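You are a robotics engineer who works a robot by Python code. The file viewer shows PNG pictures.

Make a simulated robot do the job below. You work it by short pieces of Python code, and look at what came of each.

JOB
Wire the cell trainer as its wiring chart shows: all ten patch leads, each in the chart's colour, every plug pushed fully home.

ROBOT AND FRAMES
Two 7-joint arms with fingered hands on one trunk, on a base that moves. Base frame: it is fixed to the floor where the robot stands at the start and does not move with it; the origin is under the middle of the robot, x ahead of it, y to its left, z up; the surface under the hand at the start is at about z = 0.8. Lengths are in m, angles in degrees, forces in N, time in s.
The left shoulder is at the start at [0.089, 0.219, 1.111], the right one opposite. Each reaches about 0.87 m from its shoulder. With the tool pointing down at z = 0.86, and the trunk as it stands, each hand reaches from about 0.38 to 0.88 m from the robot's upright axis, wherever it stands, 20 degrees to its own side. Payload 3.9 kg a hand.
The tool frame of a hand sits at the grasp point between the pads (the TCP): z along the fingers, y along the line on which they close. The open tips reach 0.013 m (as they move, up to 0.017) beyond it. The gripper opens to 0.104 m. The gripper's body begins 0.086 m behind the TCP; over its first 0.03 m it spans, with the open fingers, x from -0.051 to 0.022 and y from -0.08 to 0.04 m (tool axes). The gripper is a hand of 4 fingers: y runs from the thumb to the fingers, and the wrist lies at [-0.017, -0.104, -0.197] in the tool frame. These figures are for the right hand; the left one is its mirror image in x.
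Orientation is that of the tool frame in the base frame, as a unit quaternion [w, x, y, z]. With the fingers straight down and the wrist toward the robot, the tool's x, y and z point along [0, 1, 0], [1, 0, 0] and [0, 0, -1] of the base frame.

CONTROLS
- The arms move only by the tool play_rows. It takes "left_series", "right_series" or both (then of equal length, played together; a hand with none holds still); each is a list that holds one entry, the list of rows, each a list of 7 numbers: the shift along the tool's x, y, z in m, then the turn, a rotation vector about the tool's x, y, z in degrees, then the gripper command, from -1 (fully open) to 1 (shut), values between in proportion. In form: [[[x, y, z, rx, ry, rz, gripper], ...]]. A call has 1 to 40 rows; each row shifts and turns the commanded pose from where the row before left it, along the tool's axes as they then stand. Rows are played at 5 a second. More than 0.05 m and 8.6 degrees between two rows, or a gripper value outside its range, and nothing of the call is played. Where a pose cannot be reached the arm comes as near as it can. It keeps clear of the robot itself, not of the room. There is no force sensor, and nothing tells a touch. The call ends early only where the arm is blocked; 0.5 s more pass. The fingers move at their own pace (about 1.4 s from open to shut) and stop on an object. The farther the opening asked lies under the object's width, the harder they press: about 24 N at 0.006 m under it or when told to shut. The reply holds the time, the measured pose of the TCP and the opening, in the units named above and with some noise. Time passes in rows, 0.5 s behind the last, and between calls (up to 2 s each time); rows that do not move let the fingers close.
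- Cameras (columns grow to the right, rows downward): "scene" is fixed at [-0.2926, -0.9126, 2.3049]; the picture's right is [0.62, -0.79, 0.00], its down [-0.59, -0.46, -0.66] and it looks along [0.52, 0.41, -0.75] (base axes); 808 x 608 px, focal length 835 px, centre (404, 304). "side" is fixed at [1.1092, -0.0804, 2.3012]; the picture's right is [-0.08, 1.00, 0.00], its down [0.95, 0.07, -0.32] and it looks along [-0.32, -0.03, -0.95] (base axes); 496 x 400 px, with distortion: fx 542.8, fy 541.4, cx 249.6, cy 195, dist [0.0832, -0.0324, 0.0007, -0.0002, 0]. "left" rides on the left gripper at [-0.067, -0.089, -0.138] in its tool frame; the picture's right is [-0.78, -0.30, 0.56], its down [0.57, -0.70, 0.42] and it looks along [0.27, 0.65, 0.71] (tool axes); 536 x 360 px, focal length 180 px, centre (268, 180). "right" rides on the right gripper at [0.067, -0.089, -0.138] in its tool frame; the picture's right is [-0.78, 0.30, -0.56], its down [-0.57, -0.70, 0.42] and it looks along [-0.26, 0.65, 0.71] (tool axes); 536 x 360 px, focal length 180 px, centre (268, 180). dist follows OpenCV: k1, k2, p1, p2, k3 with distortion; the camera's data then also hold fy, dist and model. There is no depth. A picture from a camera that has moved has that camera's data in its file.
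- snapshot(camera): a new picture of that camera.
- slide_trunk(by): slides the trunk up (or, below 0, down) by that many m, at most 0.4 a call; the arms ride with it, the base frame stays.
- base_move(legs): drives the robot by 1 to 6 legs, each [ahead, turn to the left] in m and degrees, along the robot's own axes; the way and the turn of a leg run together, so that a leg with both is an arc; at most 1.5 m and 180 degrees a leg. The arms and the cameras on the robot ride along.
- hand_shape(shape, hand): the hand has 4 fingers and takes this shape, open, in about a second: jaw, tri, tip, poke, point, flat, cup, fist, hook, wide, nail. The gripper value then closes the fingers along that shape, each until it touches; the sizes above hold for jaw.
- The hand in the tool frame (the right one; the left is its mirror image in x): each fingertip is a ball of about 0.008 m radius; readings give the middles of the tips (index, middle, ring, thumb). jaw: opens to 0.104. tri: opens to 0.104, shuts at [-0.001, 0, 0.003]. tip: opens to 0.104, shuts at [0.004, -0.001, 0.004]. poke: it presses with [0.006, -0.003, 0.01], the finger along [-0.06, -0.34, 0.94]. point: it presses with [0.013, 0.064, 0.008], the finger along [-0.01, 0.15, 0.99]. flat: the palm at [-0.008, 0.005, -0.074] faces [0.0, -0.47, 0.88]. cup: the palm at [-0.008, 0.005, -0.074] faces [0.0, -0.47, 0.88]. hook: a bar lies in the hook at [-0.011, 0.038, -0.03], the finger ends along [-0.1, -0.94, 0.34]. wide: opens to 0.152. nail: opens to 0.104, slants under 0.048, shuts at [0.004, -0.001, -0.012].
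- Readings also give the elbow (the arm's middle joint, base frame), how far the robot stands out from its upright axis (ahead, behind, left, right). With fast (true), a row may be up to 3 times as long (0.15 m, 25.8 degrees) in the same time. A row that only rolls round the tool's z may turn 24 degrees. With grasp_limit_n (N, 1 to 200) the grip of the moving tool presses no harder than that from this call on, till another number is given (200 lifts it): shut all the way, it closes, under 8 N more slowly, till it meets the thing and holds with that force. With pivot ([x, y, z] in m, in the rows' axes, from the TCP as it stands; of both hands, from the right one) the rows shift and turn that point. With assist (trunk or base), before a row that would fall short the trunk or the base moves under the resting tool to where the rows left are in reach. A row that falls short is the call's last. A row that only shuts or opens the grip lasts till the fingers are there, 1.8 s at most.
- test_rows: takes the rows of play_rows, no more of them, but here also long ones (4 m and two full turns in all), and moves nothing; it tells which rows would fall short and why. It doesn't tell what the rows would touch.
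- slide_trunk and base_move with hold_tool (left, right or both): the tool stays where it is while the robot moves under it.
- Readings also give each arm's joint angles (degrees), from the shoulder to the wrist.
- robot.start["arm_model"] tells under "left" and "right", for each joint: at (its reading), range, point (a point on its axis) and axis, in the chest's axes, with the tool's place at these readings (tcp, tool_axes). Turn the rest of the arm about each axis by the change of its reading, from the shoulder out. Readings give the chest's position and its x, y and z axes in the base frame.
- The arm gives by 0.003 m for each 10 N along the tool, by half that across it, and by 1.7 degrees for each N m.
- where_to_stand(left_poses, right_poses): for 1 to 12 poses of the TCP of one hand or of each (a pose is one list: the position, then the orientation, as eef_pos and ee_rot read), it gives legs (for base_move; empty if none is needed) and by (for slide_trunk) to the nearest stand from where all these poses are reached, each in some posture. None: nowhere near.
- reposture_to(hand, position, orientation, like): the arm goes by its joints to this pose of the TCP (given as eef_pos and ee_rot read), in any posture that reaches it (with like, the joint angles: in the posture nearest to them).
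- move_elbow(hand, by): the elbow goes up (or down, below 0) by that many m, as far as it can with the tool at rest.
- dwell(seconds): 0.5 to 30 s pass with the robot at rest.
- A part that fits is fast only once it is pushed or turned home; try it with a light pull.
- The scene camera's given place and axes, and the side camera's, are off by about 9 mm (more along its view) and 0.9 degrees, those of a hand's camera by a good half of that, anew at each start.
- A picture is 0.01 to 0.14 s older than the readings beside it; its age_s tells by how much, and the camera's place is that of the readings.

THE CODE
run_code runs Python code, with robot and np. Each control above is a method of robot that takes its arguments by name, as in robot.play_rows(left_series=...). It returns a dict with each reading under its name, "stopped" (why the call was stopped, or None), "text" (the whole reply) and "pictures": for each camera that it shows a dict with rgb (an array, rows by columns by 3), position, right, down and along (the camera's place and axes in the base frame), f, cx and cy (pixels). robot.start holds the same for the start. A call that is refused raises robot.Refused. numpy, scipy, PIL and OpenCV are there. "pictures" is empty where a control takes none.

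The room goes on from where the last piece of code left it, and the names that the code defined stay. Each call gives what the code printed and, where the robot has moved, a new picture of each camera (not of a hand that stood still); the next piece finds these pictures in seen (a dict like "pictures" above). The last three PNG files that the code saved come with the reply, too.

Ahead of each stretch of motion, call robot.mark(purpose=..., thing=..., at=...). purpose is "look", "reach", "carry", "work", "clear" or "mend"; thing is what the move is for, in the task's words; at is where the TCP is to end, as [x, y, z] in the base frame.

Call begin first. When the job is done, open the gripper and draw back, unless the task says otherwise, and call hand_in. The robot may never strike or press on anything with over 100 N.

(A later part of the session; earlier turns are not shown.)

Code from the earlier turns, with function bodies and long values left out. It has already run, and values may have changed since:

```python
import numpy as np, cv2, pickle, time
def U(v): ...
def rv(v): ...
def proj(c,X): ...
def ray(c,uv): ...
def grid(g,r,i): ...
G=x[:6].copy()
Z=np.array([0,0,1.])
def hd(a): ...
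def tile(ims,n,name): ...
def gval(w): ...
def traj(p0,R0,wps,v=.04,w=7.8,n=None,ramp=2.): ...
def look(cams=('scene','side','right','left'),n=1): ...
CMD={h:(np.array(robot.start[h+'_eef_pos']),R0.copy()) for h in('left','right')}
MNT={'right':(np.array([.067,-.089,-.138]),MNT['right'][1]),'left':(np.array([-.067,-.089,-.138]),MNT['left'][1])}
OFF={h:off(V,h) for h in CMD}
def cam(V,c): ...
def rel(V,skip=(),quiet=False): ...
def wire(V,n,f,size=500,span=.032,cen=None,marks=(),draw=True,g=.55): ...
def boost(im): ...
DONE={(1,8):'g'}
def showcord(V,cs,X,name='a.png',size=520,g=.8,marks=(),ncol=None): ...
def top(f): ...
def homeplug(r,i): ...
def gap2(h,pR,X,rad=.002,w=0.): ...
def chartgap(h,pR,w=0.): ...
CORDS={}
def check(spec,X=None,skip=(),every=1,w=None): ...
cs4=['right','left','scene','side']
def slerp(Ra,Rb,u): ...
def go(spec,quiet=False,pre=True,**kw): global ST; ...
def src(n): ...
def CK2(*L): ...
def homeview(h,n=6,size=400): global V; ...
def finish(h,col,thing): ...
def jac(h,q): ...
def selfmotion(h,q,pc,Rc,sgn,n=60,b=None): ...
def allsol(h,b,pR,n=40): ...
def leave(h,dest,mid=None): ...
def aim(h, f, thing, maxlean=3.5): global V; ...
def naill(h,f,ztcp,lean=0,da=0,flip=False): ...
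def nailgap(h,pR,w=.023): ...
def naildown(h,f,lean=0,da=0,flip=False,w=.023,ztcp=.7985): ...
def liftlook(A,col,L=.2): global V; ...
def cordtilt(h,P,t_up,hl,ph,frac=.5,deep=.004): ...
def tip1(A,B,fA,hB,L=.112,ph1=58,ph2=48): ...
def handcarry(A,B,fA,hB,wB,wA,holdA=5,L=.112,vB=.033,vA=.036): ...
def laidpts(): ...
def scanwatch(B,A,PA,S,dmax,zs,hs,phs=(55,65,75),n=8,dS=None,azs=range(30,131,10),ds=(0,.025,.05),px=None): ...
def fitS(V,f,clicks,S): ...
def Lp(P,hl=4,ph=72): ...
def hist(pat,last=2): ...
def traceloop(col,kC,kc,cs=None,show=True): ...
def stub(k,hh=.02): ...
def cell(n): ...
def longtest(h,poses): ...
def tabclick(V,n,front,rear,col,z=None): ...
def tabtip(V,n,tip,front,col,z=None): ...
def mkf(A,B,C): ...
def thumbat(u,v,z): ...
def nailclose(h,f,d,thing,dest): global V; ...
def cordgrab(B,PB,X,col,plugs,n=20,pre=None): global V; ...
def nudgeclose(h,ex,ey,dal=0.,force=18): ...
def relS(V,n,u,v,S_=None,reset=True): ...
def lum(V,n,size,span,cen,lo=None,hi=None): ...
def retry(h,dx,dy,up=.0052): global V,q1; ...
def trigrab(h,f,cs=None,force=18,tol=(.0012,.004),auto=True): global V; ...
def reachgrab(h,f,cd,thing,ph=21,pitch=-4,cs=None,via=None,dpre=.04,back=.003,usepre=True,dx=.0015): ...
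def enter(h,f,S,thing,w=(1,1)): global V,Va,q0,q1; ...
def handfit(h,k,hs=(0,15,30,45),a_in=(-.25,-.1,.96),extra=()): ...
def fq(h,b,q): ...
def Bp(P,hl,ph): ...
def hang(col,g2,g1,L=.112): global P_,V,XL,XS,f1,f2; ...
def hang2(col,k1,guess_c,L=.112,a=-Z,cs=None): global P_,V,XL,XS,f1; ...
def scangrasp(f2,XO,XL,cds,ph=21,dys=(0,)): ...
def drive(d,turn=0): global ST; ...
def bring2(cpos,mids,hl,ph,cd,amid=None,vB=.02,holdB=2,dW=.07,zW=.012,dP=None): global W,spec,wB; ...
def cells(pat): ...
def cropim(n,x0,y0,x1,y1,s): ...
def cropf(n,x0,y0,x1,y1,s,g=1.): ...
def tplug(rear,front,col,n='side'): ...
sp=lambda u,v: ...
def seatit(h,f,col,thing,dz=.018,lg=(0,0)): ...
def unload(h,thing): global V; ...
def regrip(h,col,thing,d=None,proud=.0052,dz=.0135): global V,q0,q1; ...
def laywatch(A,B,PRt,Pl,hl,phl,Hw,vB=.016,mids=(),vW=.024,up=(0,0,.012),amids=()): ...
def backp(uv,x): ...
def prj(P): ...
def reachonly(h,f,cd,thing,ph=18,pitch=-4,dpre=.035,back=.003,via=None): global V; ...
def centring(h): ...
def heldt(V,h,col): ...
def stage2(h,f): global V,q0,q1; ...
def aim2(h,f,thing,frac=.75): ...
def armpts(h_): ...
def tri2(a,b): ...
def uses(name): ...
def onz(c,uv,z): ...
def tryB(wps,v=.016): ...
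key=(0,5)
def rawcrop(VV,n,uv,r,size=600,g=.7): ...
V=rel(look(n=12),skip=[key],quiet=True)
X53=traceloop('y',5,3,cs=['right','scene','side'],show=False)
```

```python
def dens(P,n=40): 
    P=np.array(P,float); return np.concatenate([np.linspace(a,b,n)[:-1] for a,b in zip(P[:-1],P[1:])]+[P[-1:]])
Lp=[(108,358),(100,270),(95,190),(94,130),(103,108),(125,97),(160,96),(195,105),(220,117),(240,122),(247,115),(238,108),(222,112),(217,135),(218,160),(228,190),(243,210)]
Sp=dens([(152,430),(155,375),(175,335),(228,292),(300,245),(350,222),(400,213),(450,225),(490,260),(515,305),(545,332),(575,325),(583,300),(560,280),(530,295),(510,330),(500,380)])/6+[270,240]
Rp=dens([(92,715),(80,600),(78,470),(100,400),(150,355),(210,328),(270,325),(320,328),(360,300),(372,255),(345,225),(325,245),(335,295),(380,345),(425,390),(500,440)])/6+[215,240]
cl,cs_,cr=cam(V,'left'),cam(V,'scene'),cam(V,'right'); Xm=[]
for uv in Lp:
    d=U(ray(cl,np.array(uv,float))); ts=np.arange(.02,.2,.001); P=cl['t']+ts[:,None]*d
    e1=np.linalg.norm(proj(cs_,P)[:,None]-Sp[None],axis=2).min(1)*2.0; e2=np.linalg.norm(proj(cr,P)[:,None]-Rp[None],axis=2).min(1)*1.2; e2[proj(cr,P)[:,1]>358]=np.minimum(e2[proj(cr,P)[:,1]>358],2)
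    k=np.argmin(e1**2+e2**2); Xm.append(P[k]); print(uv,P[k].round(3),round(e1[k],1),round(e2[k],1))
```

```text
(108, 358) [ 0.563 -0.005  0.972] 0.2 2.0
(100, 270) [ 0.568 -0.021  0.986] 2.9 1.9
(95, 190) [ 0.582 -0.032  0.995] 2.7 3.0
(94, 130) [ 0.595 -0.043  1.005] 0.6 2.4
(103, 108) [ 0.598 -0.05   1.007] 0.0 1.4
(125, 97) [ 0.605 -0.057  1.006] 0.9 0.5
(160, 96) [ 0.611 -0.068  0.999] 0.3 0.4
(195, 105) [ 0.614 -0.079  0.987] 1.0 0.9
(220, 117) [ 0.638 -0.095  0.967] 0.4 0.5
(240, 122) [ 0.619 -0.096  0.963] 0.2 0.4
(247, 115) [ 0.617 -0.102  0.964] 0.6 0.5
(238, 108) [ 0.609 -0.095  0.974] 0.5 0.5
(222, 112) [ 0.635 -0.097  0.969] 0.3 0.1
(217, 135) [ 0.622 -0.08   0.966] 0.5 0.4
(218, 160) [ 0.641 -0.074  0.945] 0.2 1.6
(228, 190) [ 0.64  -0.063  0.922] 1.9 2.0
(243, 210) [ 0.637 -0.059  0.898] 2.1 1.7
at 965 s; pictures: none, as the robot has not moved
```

```python
Xp=[top(homeplug(1,3)),[.543,.026,.915],[.551,.014,.946]]+[x for i,x in enumerate(Xm) if i not in(8,11,12)]+[top(homeplug(0,5))]
X53=dens(Xp,5); print(np.linalg.norm(np.diff(X53,axis=0),axis=1).sum()); CORDS['5-3']=X53
pl_,Rl=CMD['left']; pl_=pl_+OFF['left'][0]
print({k:gap2('left',(pl_,Rl),v,.002,.026) for k,v in CORDS.items()})
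for az in(20,40,60,80,100):
  for k_ in(0,.2,.4,.7):
    d=Z+hd(az)*k_; us=np.r_[0:.16:.01]
    P=[(pl_+Z*u+hd(az)*k_*max(0,u-.015),Rl) for u in us]
    print(az,k_,'5-3',[int(gap2('left',q,X53,.002,.026)[0]) for q in P],'others',min(min(gap2('left',q,v,.002,.026)[0] for q in P[2:]) for kk,v in CORDS.items() if kk!='5-3'),'chart',round(min(chartgap('left',q,.026) for q in P)))
```

```text
0.3552036879990499
{'11-8': (130.5, (5, 48)), '9-10': (121.9, (12, 45)), '0-0': (101.0, (45, 6)), '1-1': (82.6, (45, 6)), '2-4': (42.6, (6, 4)), '8-7': (84.9, (11, 45)), '7-9': (47.1, (11, 45)), '3-2': (19.1, (35, 38)), '6-5': (17.5, (11, 45)), '5-3': (-4.9, (17, 56))}
20 0 5-3 [-4, -1, -5, -4, -4, -8, -8, -10, -11, -12, -11, -10, -9, -4, 0, 7] others 14.2 chart 113
20 0.2 5-3 [-4, -1, -4, -2, 0, -2, 0, -1, 0, 0, 2, 5, 9, 14, 20, 27] others 15.1 chart 113
20 0.4 5-3 [-4, -1, -4, 0, 3, 3, 7, 8, 10, 13, 18, 23, 29, 36, 42, 49] others 16.0 chart 113
20 0.7 5-3 [-4, -1, -2, 3, 8, 10, 14, 21, 29, 35, 43, 51, 59, 68, 77, 86] others 17.3 chart 113
40 0 5-3 [-4, -1, -5, -4, -4, -8, -8, -10, -11, -12, -11, -10, -9, -4, 0, 7] others 14.2 chart 113
40 0.2 5-3 [-4, -1, -4, -2, 0, -2, 0, 0, 0, 2, 4, 7, 10, 14, 21, 28] others 15.2 chart 113
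40 0.4 5-3 [-4, -1, -3, 0, 3, 4, 7, 10, 13, 17, 21, 25, 31, 37, 43, 51] others 16.2 chart 113
40 0.7 5-3 [-4, -1, -2, 4, 10, 12, 18, 26, 32, 39, 46, 53, 62, 70, 79, 89] others 17.7 chart 113
60 0 5-3 [-4, -1, -5, -4, -4, -8, -8, -10, -11, -12, -11, -10, -9, -4, 0, 7] others 14.2 chart 113
60 0.2 5-3 [-4, -1, -4, -1, 0, -2, -1, -1, 0, 2, 4, 7, 10, 14, 20, 26] others 15.2 chart 113
60 0.4 5-3 [-4, -1, -3, 1, 3, 1, 3, 8, 13, 17, 21, 26, 31, 36, 42, 49] others 16.2 chart 113
60 0.7 5-3 [-4, -1, -2, 5, 4, 7, 14, 23, 32, 39, 46, 54, 62, 70, 79, 88] others 11.5 chart 113
80 0 5-3 [-4, -1, -5, -4, -4, -8, -8, -10, -11, -12, -11, -10, -9, -4, 0, 7] others 14.2 chart 113
80 0.2 5-3 [-4, -1, -4, -1, -1, -3, -3, -3, -1, 0, 3, 6, 8, 12, 17, 22] others 15.1 chart 113
80 0.4 5-3 [-4, -1, -4, 0, 1, -3, -1, 5, 10, 14, 18, 23, 27, 33, 38, 44] others 15.9 chart 113
80 0.7 5-3 [-4, -1, -2, 3, -1, 1, 10, 20, 25, 31, 38, 46, 55, 64, 70, 77] others 8.4 chart 113
100 0 5-3 [-4, -1, -5, -4, -4, -8, -8, -10, -11, -12, -11, -10, -9, -4, 0, 7] others 14.2 chart 113
100 0.2 5-3 [-4, -1, -5, -2, -3, -4, -5, -5, -3, -1, 0, 2, 5, 8, 11, 17] others 14.9 chart 113
100 0.4 5-3 [-4, -1, -4, 0, 0, -6, -4, 2, 4, 7, 11, 15, 19, 24, 29, 35] others 15.5 chart 113
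100 0.7 5-3 [-4, -1, -3, 1, -7, -2, 5, 8, 11, 17, 22, 30, 38, 43, 49, 57] others 12.5 chart 113
at 965 s; pictures: none, as the robot has not moved
```

```python
def verify(V,n,keys,name,size=300,ncol=5,span=.026):
    ims=[]
    for k in keys:
        Sk=grid(G,*k); c=cam(V,n); y=(Sk+[0,0,.016]-c['t'])@c['R']; uv=proj(c,Sk+[0,0,.016]); H_,W_=np.asarray(V[n]['rgb']).shape[:2]
        if y[2]<.03 or not(5<uv[0]<W_-5 and 5<uv[1]<H_-5): continue
        im=np.ascontiguousarray(boost(wire(V,n,homeplug(*k),size,span,cen=Sk+[0,0,.016],g=.7,marks=[Sk]))); cv2.putText(im,'%s %d,%d'%(n,*k),(4,16),0,.55,(255,255,255),3); cv2.putText(im,'%s %d,%d'%(n,*k),(4,16),0,.55,(0,0,0),1); ims.append(im)
    while len(ims)%ncol: ims.append(np.zeros_like(ims[0]))
    tile(ims,ncol,name)
V=rel(look(n=12)); KS=sorted(DONE); print(KS,[DONE[k] for k in KS])
verify(V,'left',KS,'a.png',size=380,ncol=4); verify(V,'right',KS,'b.png',size=380,ncol=4)
```

```text
left n 2 dt [-0.7  -0.71 -1.41] dr [0.   0.   0.02] sd [0.17 0.15 0.34] max px 0.03
right no sockets
[(0, 0), (0, 1), (0, 2), (0, 3), (0, 5), (0, 6), (0, 7), (0, 8), (0, 9), (0, 11), (1, 0), (1, 1), (1, 2), (1, 3), (1, 4), (1, 5), (1, 7), (1, 8), (1, 9), (1, 10)] ['r', 'b', 'y', 'y', 'y', 'y', 'g', 'g', 'g', 'g', 'r', 'b', 'y', 'y', 'y', 'y', 'g', 'g', 'g', 'g']
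at 965 s; pictures: a.png, b.png
```

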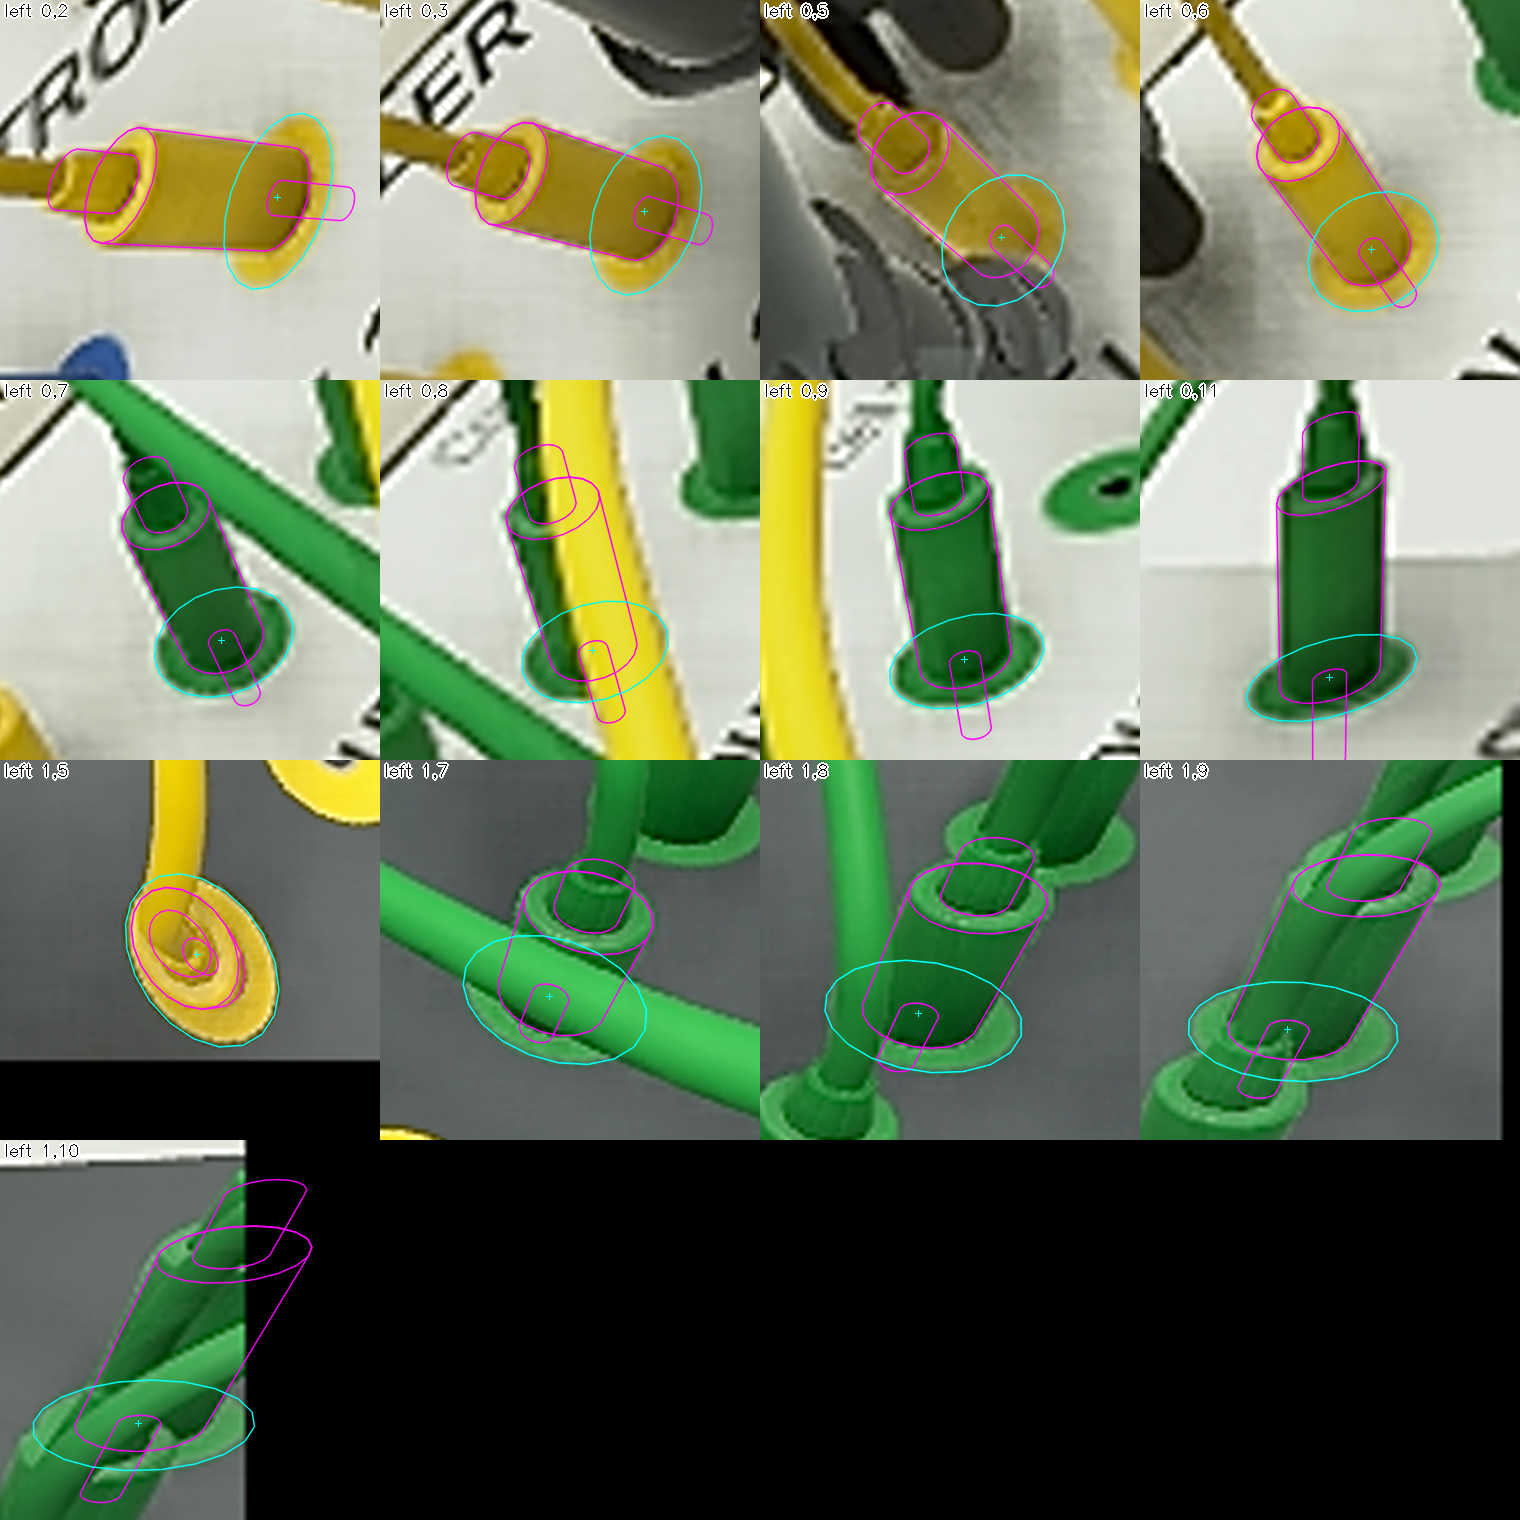

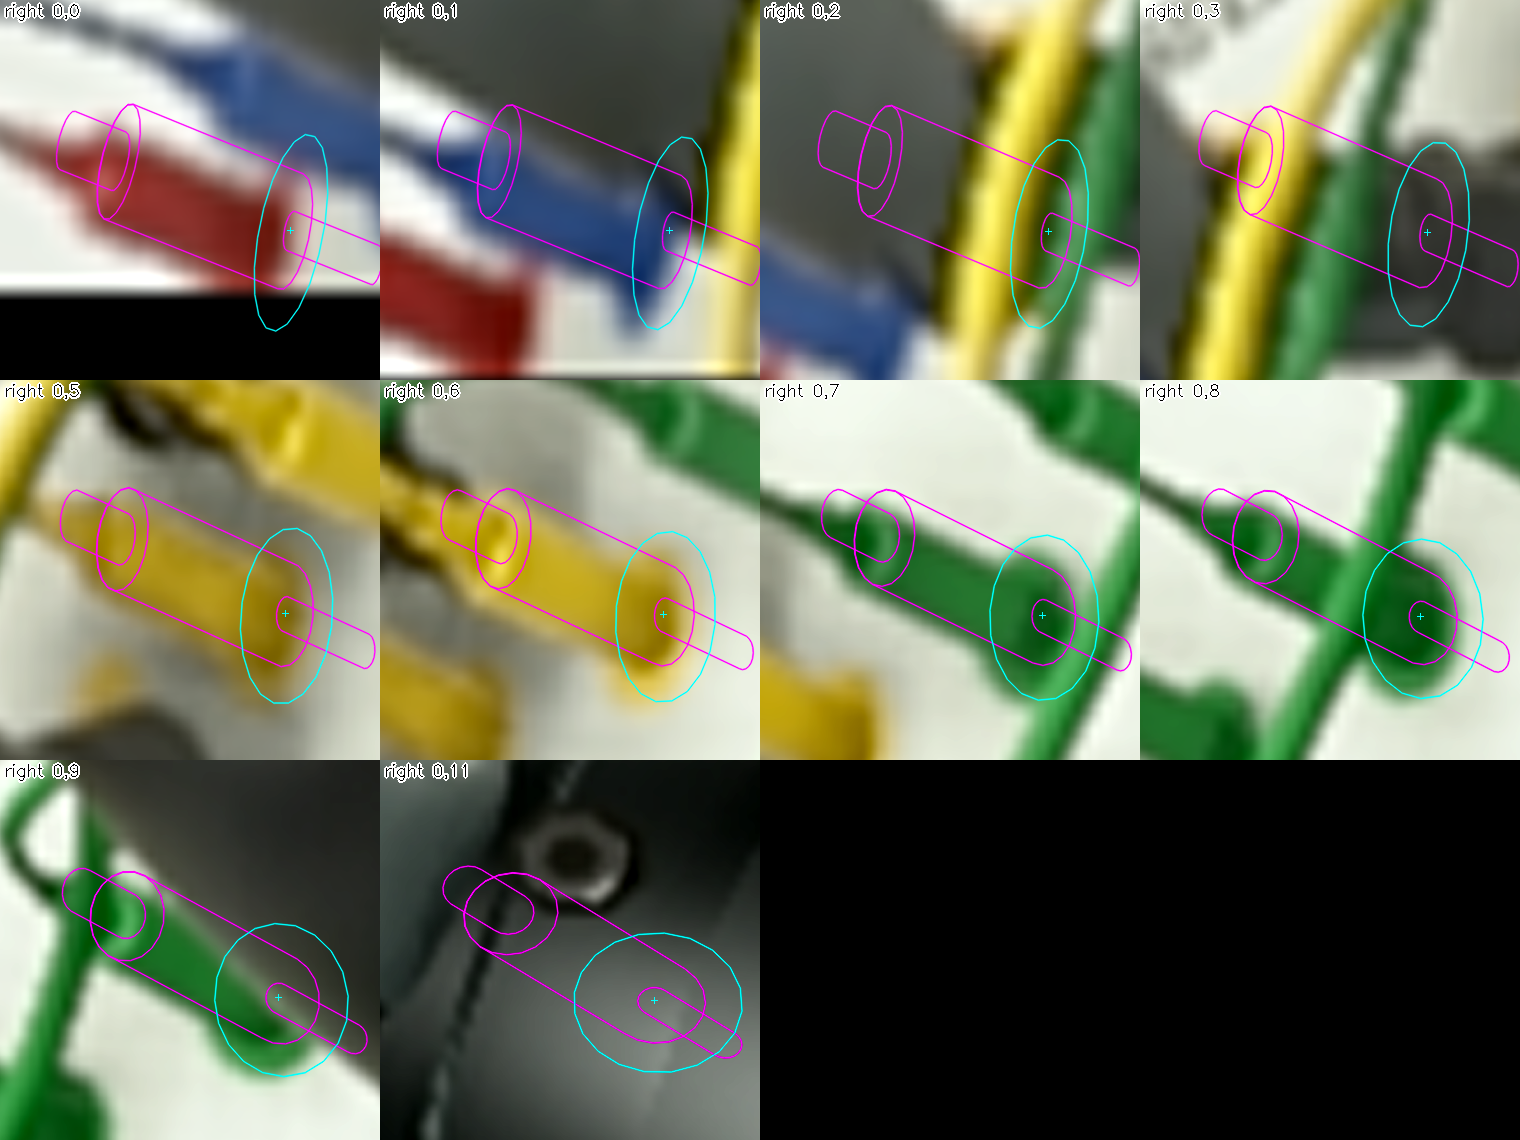

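```python
pl_,Rl=CMD['left']; pr,Rr=CMD['right']; dd=hd(35)
Rend=rv([0,0,14])@Rl
wL=[(pl_+Z*.015+dd*.001,Rl,.010),(pl_+Z*.055+dd*.026,Rl,.018),(pl_+Z*.12+dd*.064,Rl),(np.array([.675,.06,1.085]),slerp(Rl,Rend,.35)),(np.array([.635,.19,1.135]),slerp(Rl,Rend,.8)),(np.array([.60,.28,1.14]),Rend)]
TL=traj(pl_,Rl,wL,.03,ramp=2)
Hend=Bp([.50,-.33,1.15],-8,72)
TR=traj(pr,Rr,[(pr+[-.012,-.012,.04],slerp(Rr,Hend[1],.2)),Hend],n=len(TL)-3,ramp=3)
kL=next(i for i,t in enumerate(TL) if t[0][2]>1.06); g0=gval(.026)
gL=[g0]*kL+list(np.linspace(g0,-1,6)[1:]); gR=[gval(.022)]*4+list(np.linspace(gval(.022),-1,7)[1:])
spec={'left':dict(T=TL,gs=gL),'right':dict(T=TR,gs=gR)}
check(spec,skip=[key],every=1)
```

```text
0 hh  160 | l [ 0.63  -0.063  0.879] floor 12.6 chart 114 plugs 10.3 laid (-3.1, (40, 474)) | r [ 0.577 -0.229  1.051] floor 99.0 chart 214 plugs 105.6 laid (16.8, (34, 67))
 1 hh  161 | l [ 0.631 -0.063  0.887] floor 20.2 chart 118 plugs 10.8 laid (-1.7, (42, 441)) | r [ 0.576 -0.23   1.058] floor 109.4 chart 218 plugs 113.9 laid (23.7, (34, 68))
 2 hh  165 | l [ 0.633 -0.061  0.899] floor 32.7 chart 122 plugs 17.2 laid (-3.2, (42, 442)) | r [ 0.573 -0.233  1.07 ] floor 126.6 chart 226 plugs 127.5 laid (35.2, (34, 68))
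 3 hh  172 | l [ 0.642 -0.055  0.915] floor 48.0 chart 123 plugs 34.3 laid (7.6, (8, 442)) | r [ 0.569 -0.237  1.082] floor 146.2 chart 235 plugs 142.8 laid (48.2, (34, 69))
 4 hh  181 | l [ 0.652 -0.048  0.933] floor 66.5 chart 124 plugs 53.0 laid (15.7, (9, 477)) | r [ 0.565 -0.242  1.091] floor 163.9 chart 241 plugs 155.6 laid (59.3, (34, 69))
 5 hh  193 | l [ 0.668 -0.04   0.959] floor 92.2 chart 124 plugs 67.1 laid (28.7, (6, 443)) | r [ 0.56  -0.247  1.1  ] floor 182.0 chart 246 plugs 165.7 laid (70.5, (34, 69))
 6 hh  212 | l [ 0.682 -0.031  0.988] floor 121.3 chart 128 plugs 90.9 laid (33.1, (1, 362)) | r [ 0.555 -0.253  1.108] floor 200.2 chart 250 plugs 175.7 laid (81.9, (34, 70))
 7 hh  233 | l [ 0.683 -0.017  1.013] floor 146.7 chart 142 plugs 112.2 laid (39.4, (0, 361)) | r [ 0.55  -0.259  1.116] floor 218.6 chart 253 plugs 185.7 laid (93.6, (34, 70))
 8 hh  262 | l [0.681 0.003 1.038] floor 171.6 chart 158 plugs 135.1 laid (51.9, (0, 360)) | r [ 0.544 -0.267  1.123] floor 228.1 chart 256 plugs 195.7 laid (104.0, (32, 70))
 9 hh  294 | l [0.679 0.027 1.061] floor 193.7 chart 169 plugs 156.4 laid (66.3, (0, 354)) | r [ 0.538 -0.275  1.13 ] floor 236.3 chart 257 plugs 205.5 laid (111.5, (31, 70))
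10 hh  329 | l [0.676 0.053 1.08 ] floor 211.9 chart 178 plugs 175.3 laid (74.9, (0, 352)) | r [ 0.532 -0.283  1.136] floor 244.1 chart 264 plugs 215.1 laid (118.7, (31, 70))
11 hh  362 | l [0.672 0.078 1.095] floor 225.9 chart 186 plugs 189.9 laid (88.9, (0, 351)) | r [ 0.526 -0.292  1.141] floor 251.5 chart 272 plugs 224.4 laid (125.9, (31, 70))
12 hh  398 | l [0.664 0.105 1.109] floor 238.9 chart 197 plugs 205.9 laid (108.9, (0, 350)) | r [ 0.519 -0.302  1.145] floor 258.4 chart 279 plugs 233.4 laid (133.2, (31, 70))
13 hh  435 | l [0.655 0.134 1.121] floor 250.1 chart 209 plugs 217.0 laid (129.0, (9, 352)) | r [ 0.512 -0.313  1.149] floor 264.8 chart 287 plugs 242.0 laid (140.2, (31, 71))
14 hh  471 | l [0.644 0.163 1.13 ] floor 259.9 chart 227 plugs 227.7 laid (139.9, (9, 351)) | r [ 0.505 -0.322  1.15 ] floor 269.6 chart 293 plugs 247.7 laid (146.0, (31, 71))
15 hh  503 | l [0.634 0.192 1.135] floor 267.8 chart 247 plugs 237.7 laid (152.3, (9, 351)) | r [ 0.501 -0.328  1.151] floor 272.3 chart 297 plugs 249.6 laid (149.4, (31, 71))
16 hh  531 | l [0.624 0.221 1.138] floor 275.7 chart 268 plugs 248.7 laid (163.1, (18, 117)) | r [ 0.5   -0.33   1.151] floor 273.1 chart 298 plugs 250.2 laid (150.6, (31, 71))
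17 hh  557 | l [0.612 0.251 1.139] floor 285.1 chart 289 plugs 262.1 laid (167.1, (18, 117)) | r [ 0.5   -0.33   1.151] floor 273.1 chart 298 plugs 250.2 laid (150.6, (31, 71))
18 hh  577 | l [0.603 0.273 1.14 ] floor 292.9 chart 306 plugs 271.9 laid (171.4, (9, 117)) | r [ 0.5   -0.33   1.151] floor 273.1 chart 298 plugs 250.2 laid (150.6, (31, 71))
19 hh  584 | l [0.6  0.28 1.14] floor 295.6 chart 312 plugs 275.3 laid (173.4, (9, 117)) | r [ 0.5   -0.33   1.151] floor 273.1 chart 298 plugs 250.2 laid (150.6, (31, 71))
20 rows: every row is in reach
at 965 s; pictures: scene, side
```

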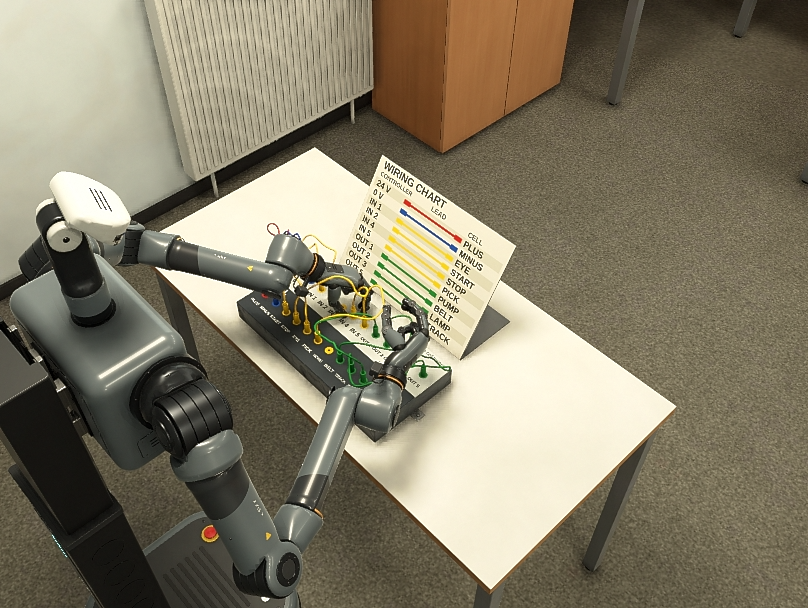

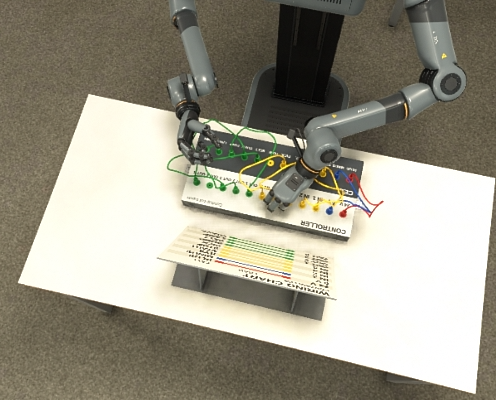

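```python
robot.mark(purpose='clear',thing='hands away from the wired trainer',at=[float(x) for x in wL[-1][0]])
go(spec); V=look(n=2); V=rel(look(n=16))
tile([rawcrop(V,'scene',(345,320),115,size=900,g=.9),rawcrop(V,'side',(275,180),115,size=900,g=.9)],2,'a.png')
```

```text
20 rows, clock 969.9
  left [0.5982 0.2778 1.1375] err [-1.8 -2.2 -2.5] w 0.1038 q [-16, 86, 29, 126, 88, -59, 23]
  right [ 0.4989 -0.329   1.1491] err [-1.1  0.7 -1.9] w 0.0964 q [-48, 101, 23, 116, 19, 33, 140]
left n 1 dt [ 0.57 -0.4   0.48] dr [-0. -0.  0.] sd [0.8  1.24 1.67] max px 0.01
right n 1 dt [-0.59 -1.28 -0.6 ] dr [-0.01  0.   -0.  ] sd [0.72 0.91 1.96] max px 0.01
at 976 s; pictures: scene, right, left, side, a.png
```

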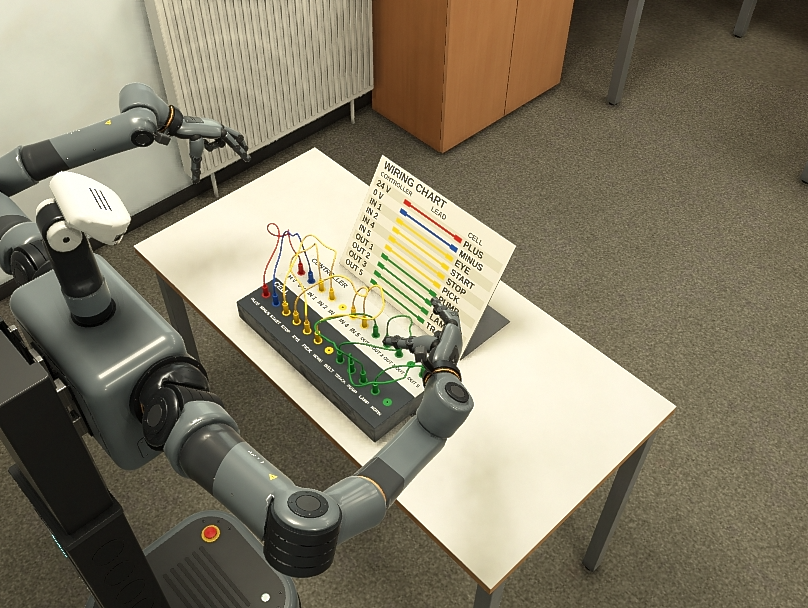

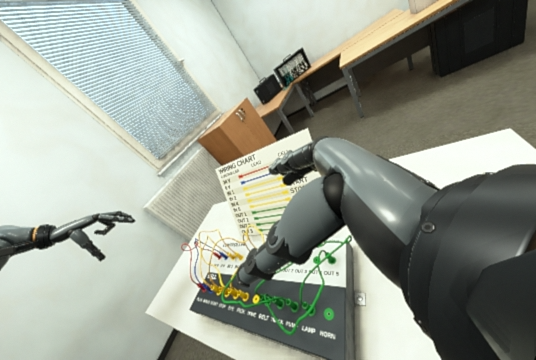

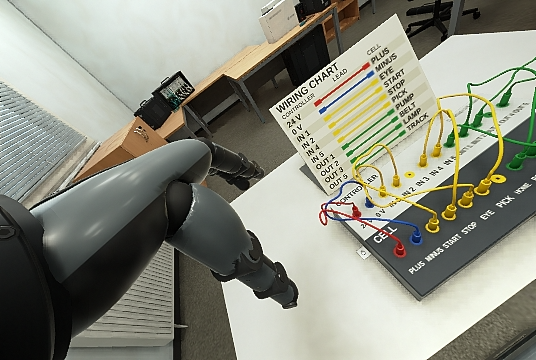

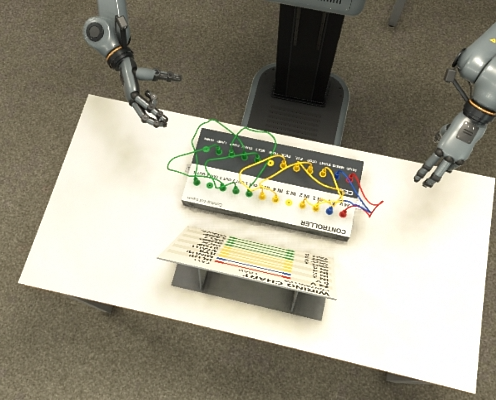

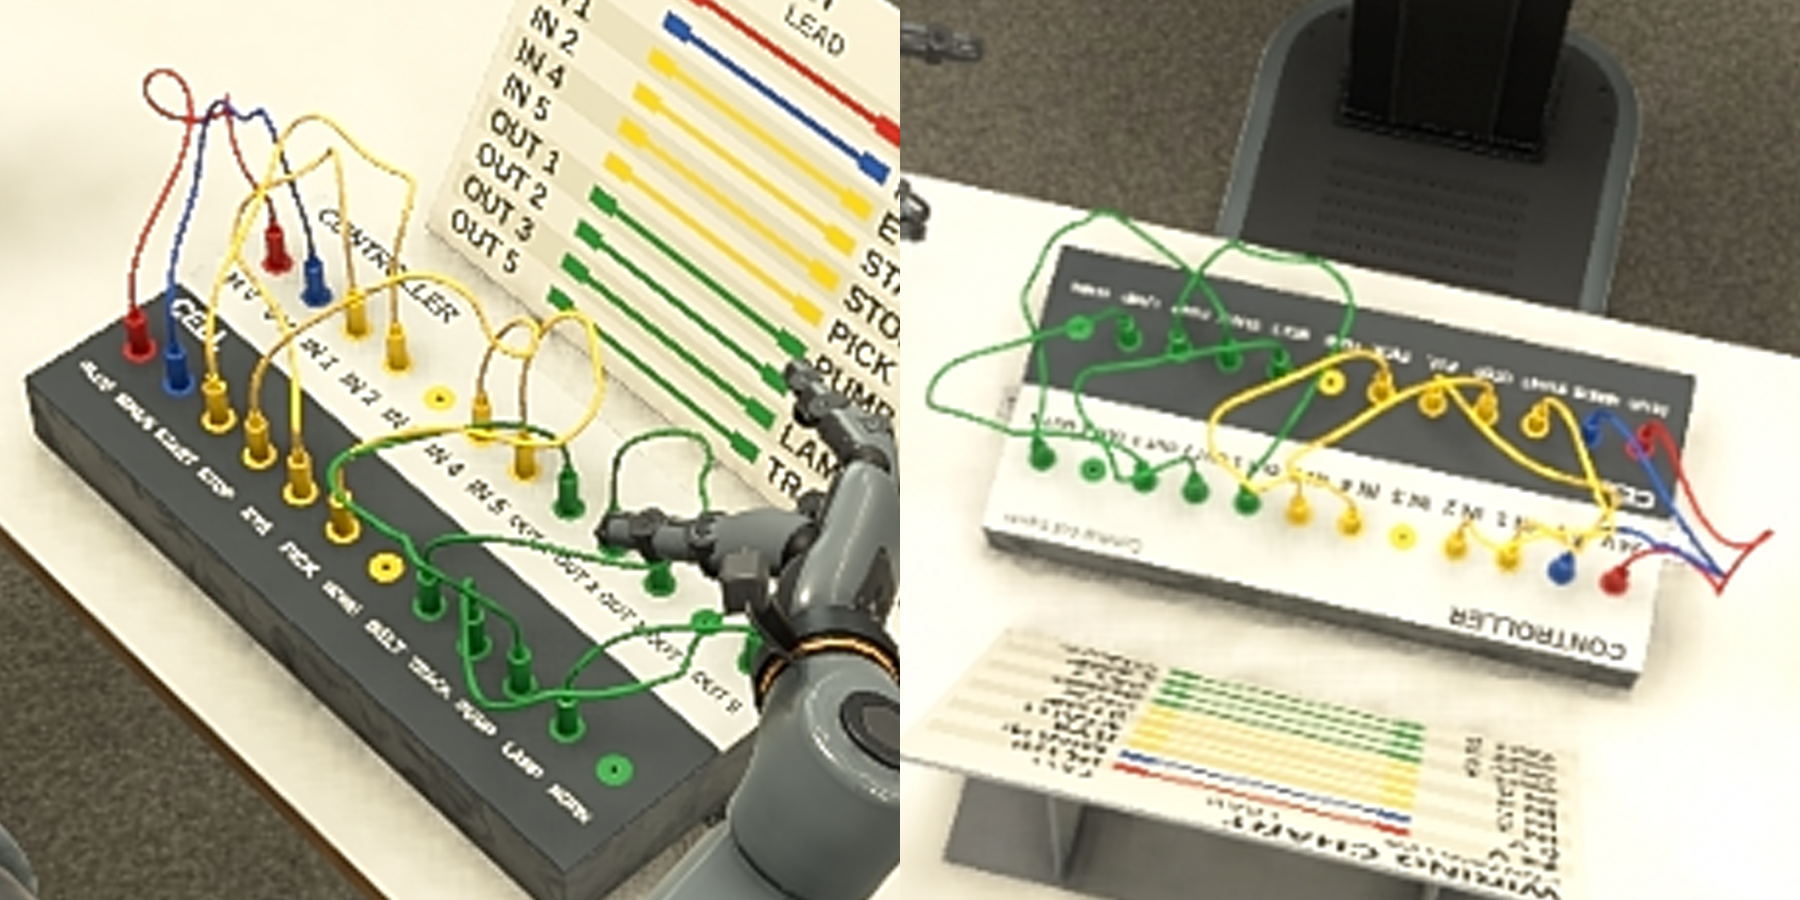

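```python
verify(V,'scene',KS,'a.png',size=320,ncol=5,span=.028); verify(V,'left',KS,'b.png',size=380,ncol=4,span=.028)
tile([rawcrop(V,'left',(420,140),125,size=1000,g=.9),rawcrop(V,'scene',(430,250),95,size=1000,g=.9)],2,'c.png')
```

```text
at 976 s; pictures: a.png, b.png, c.png
```

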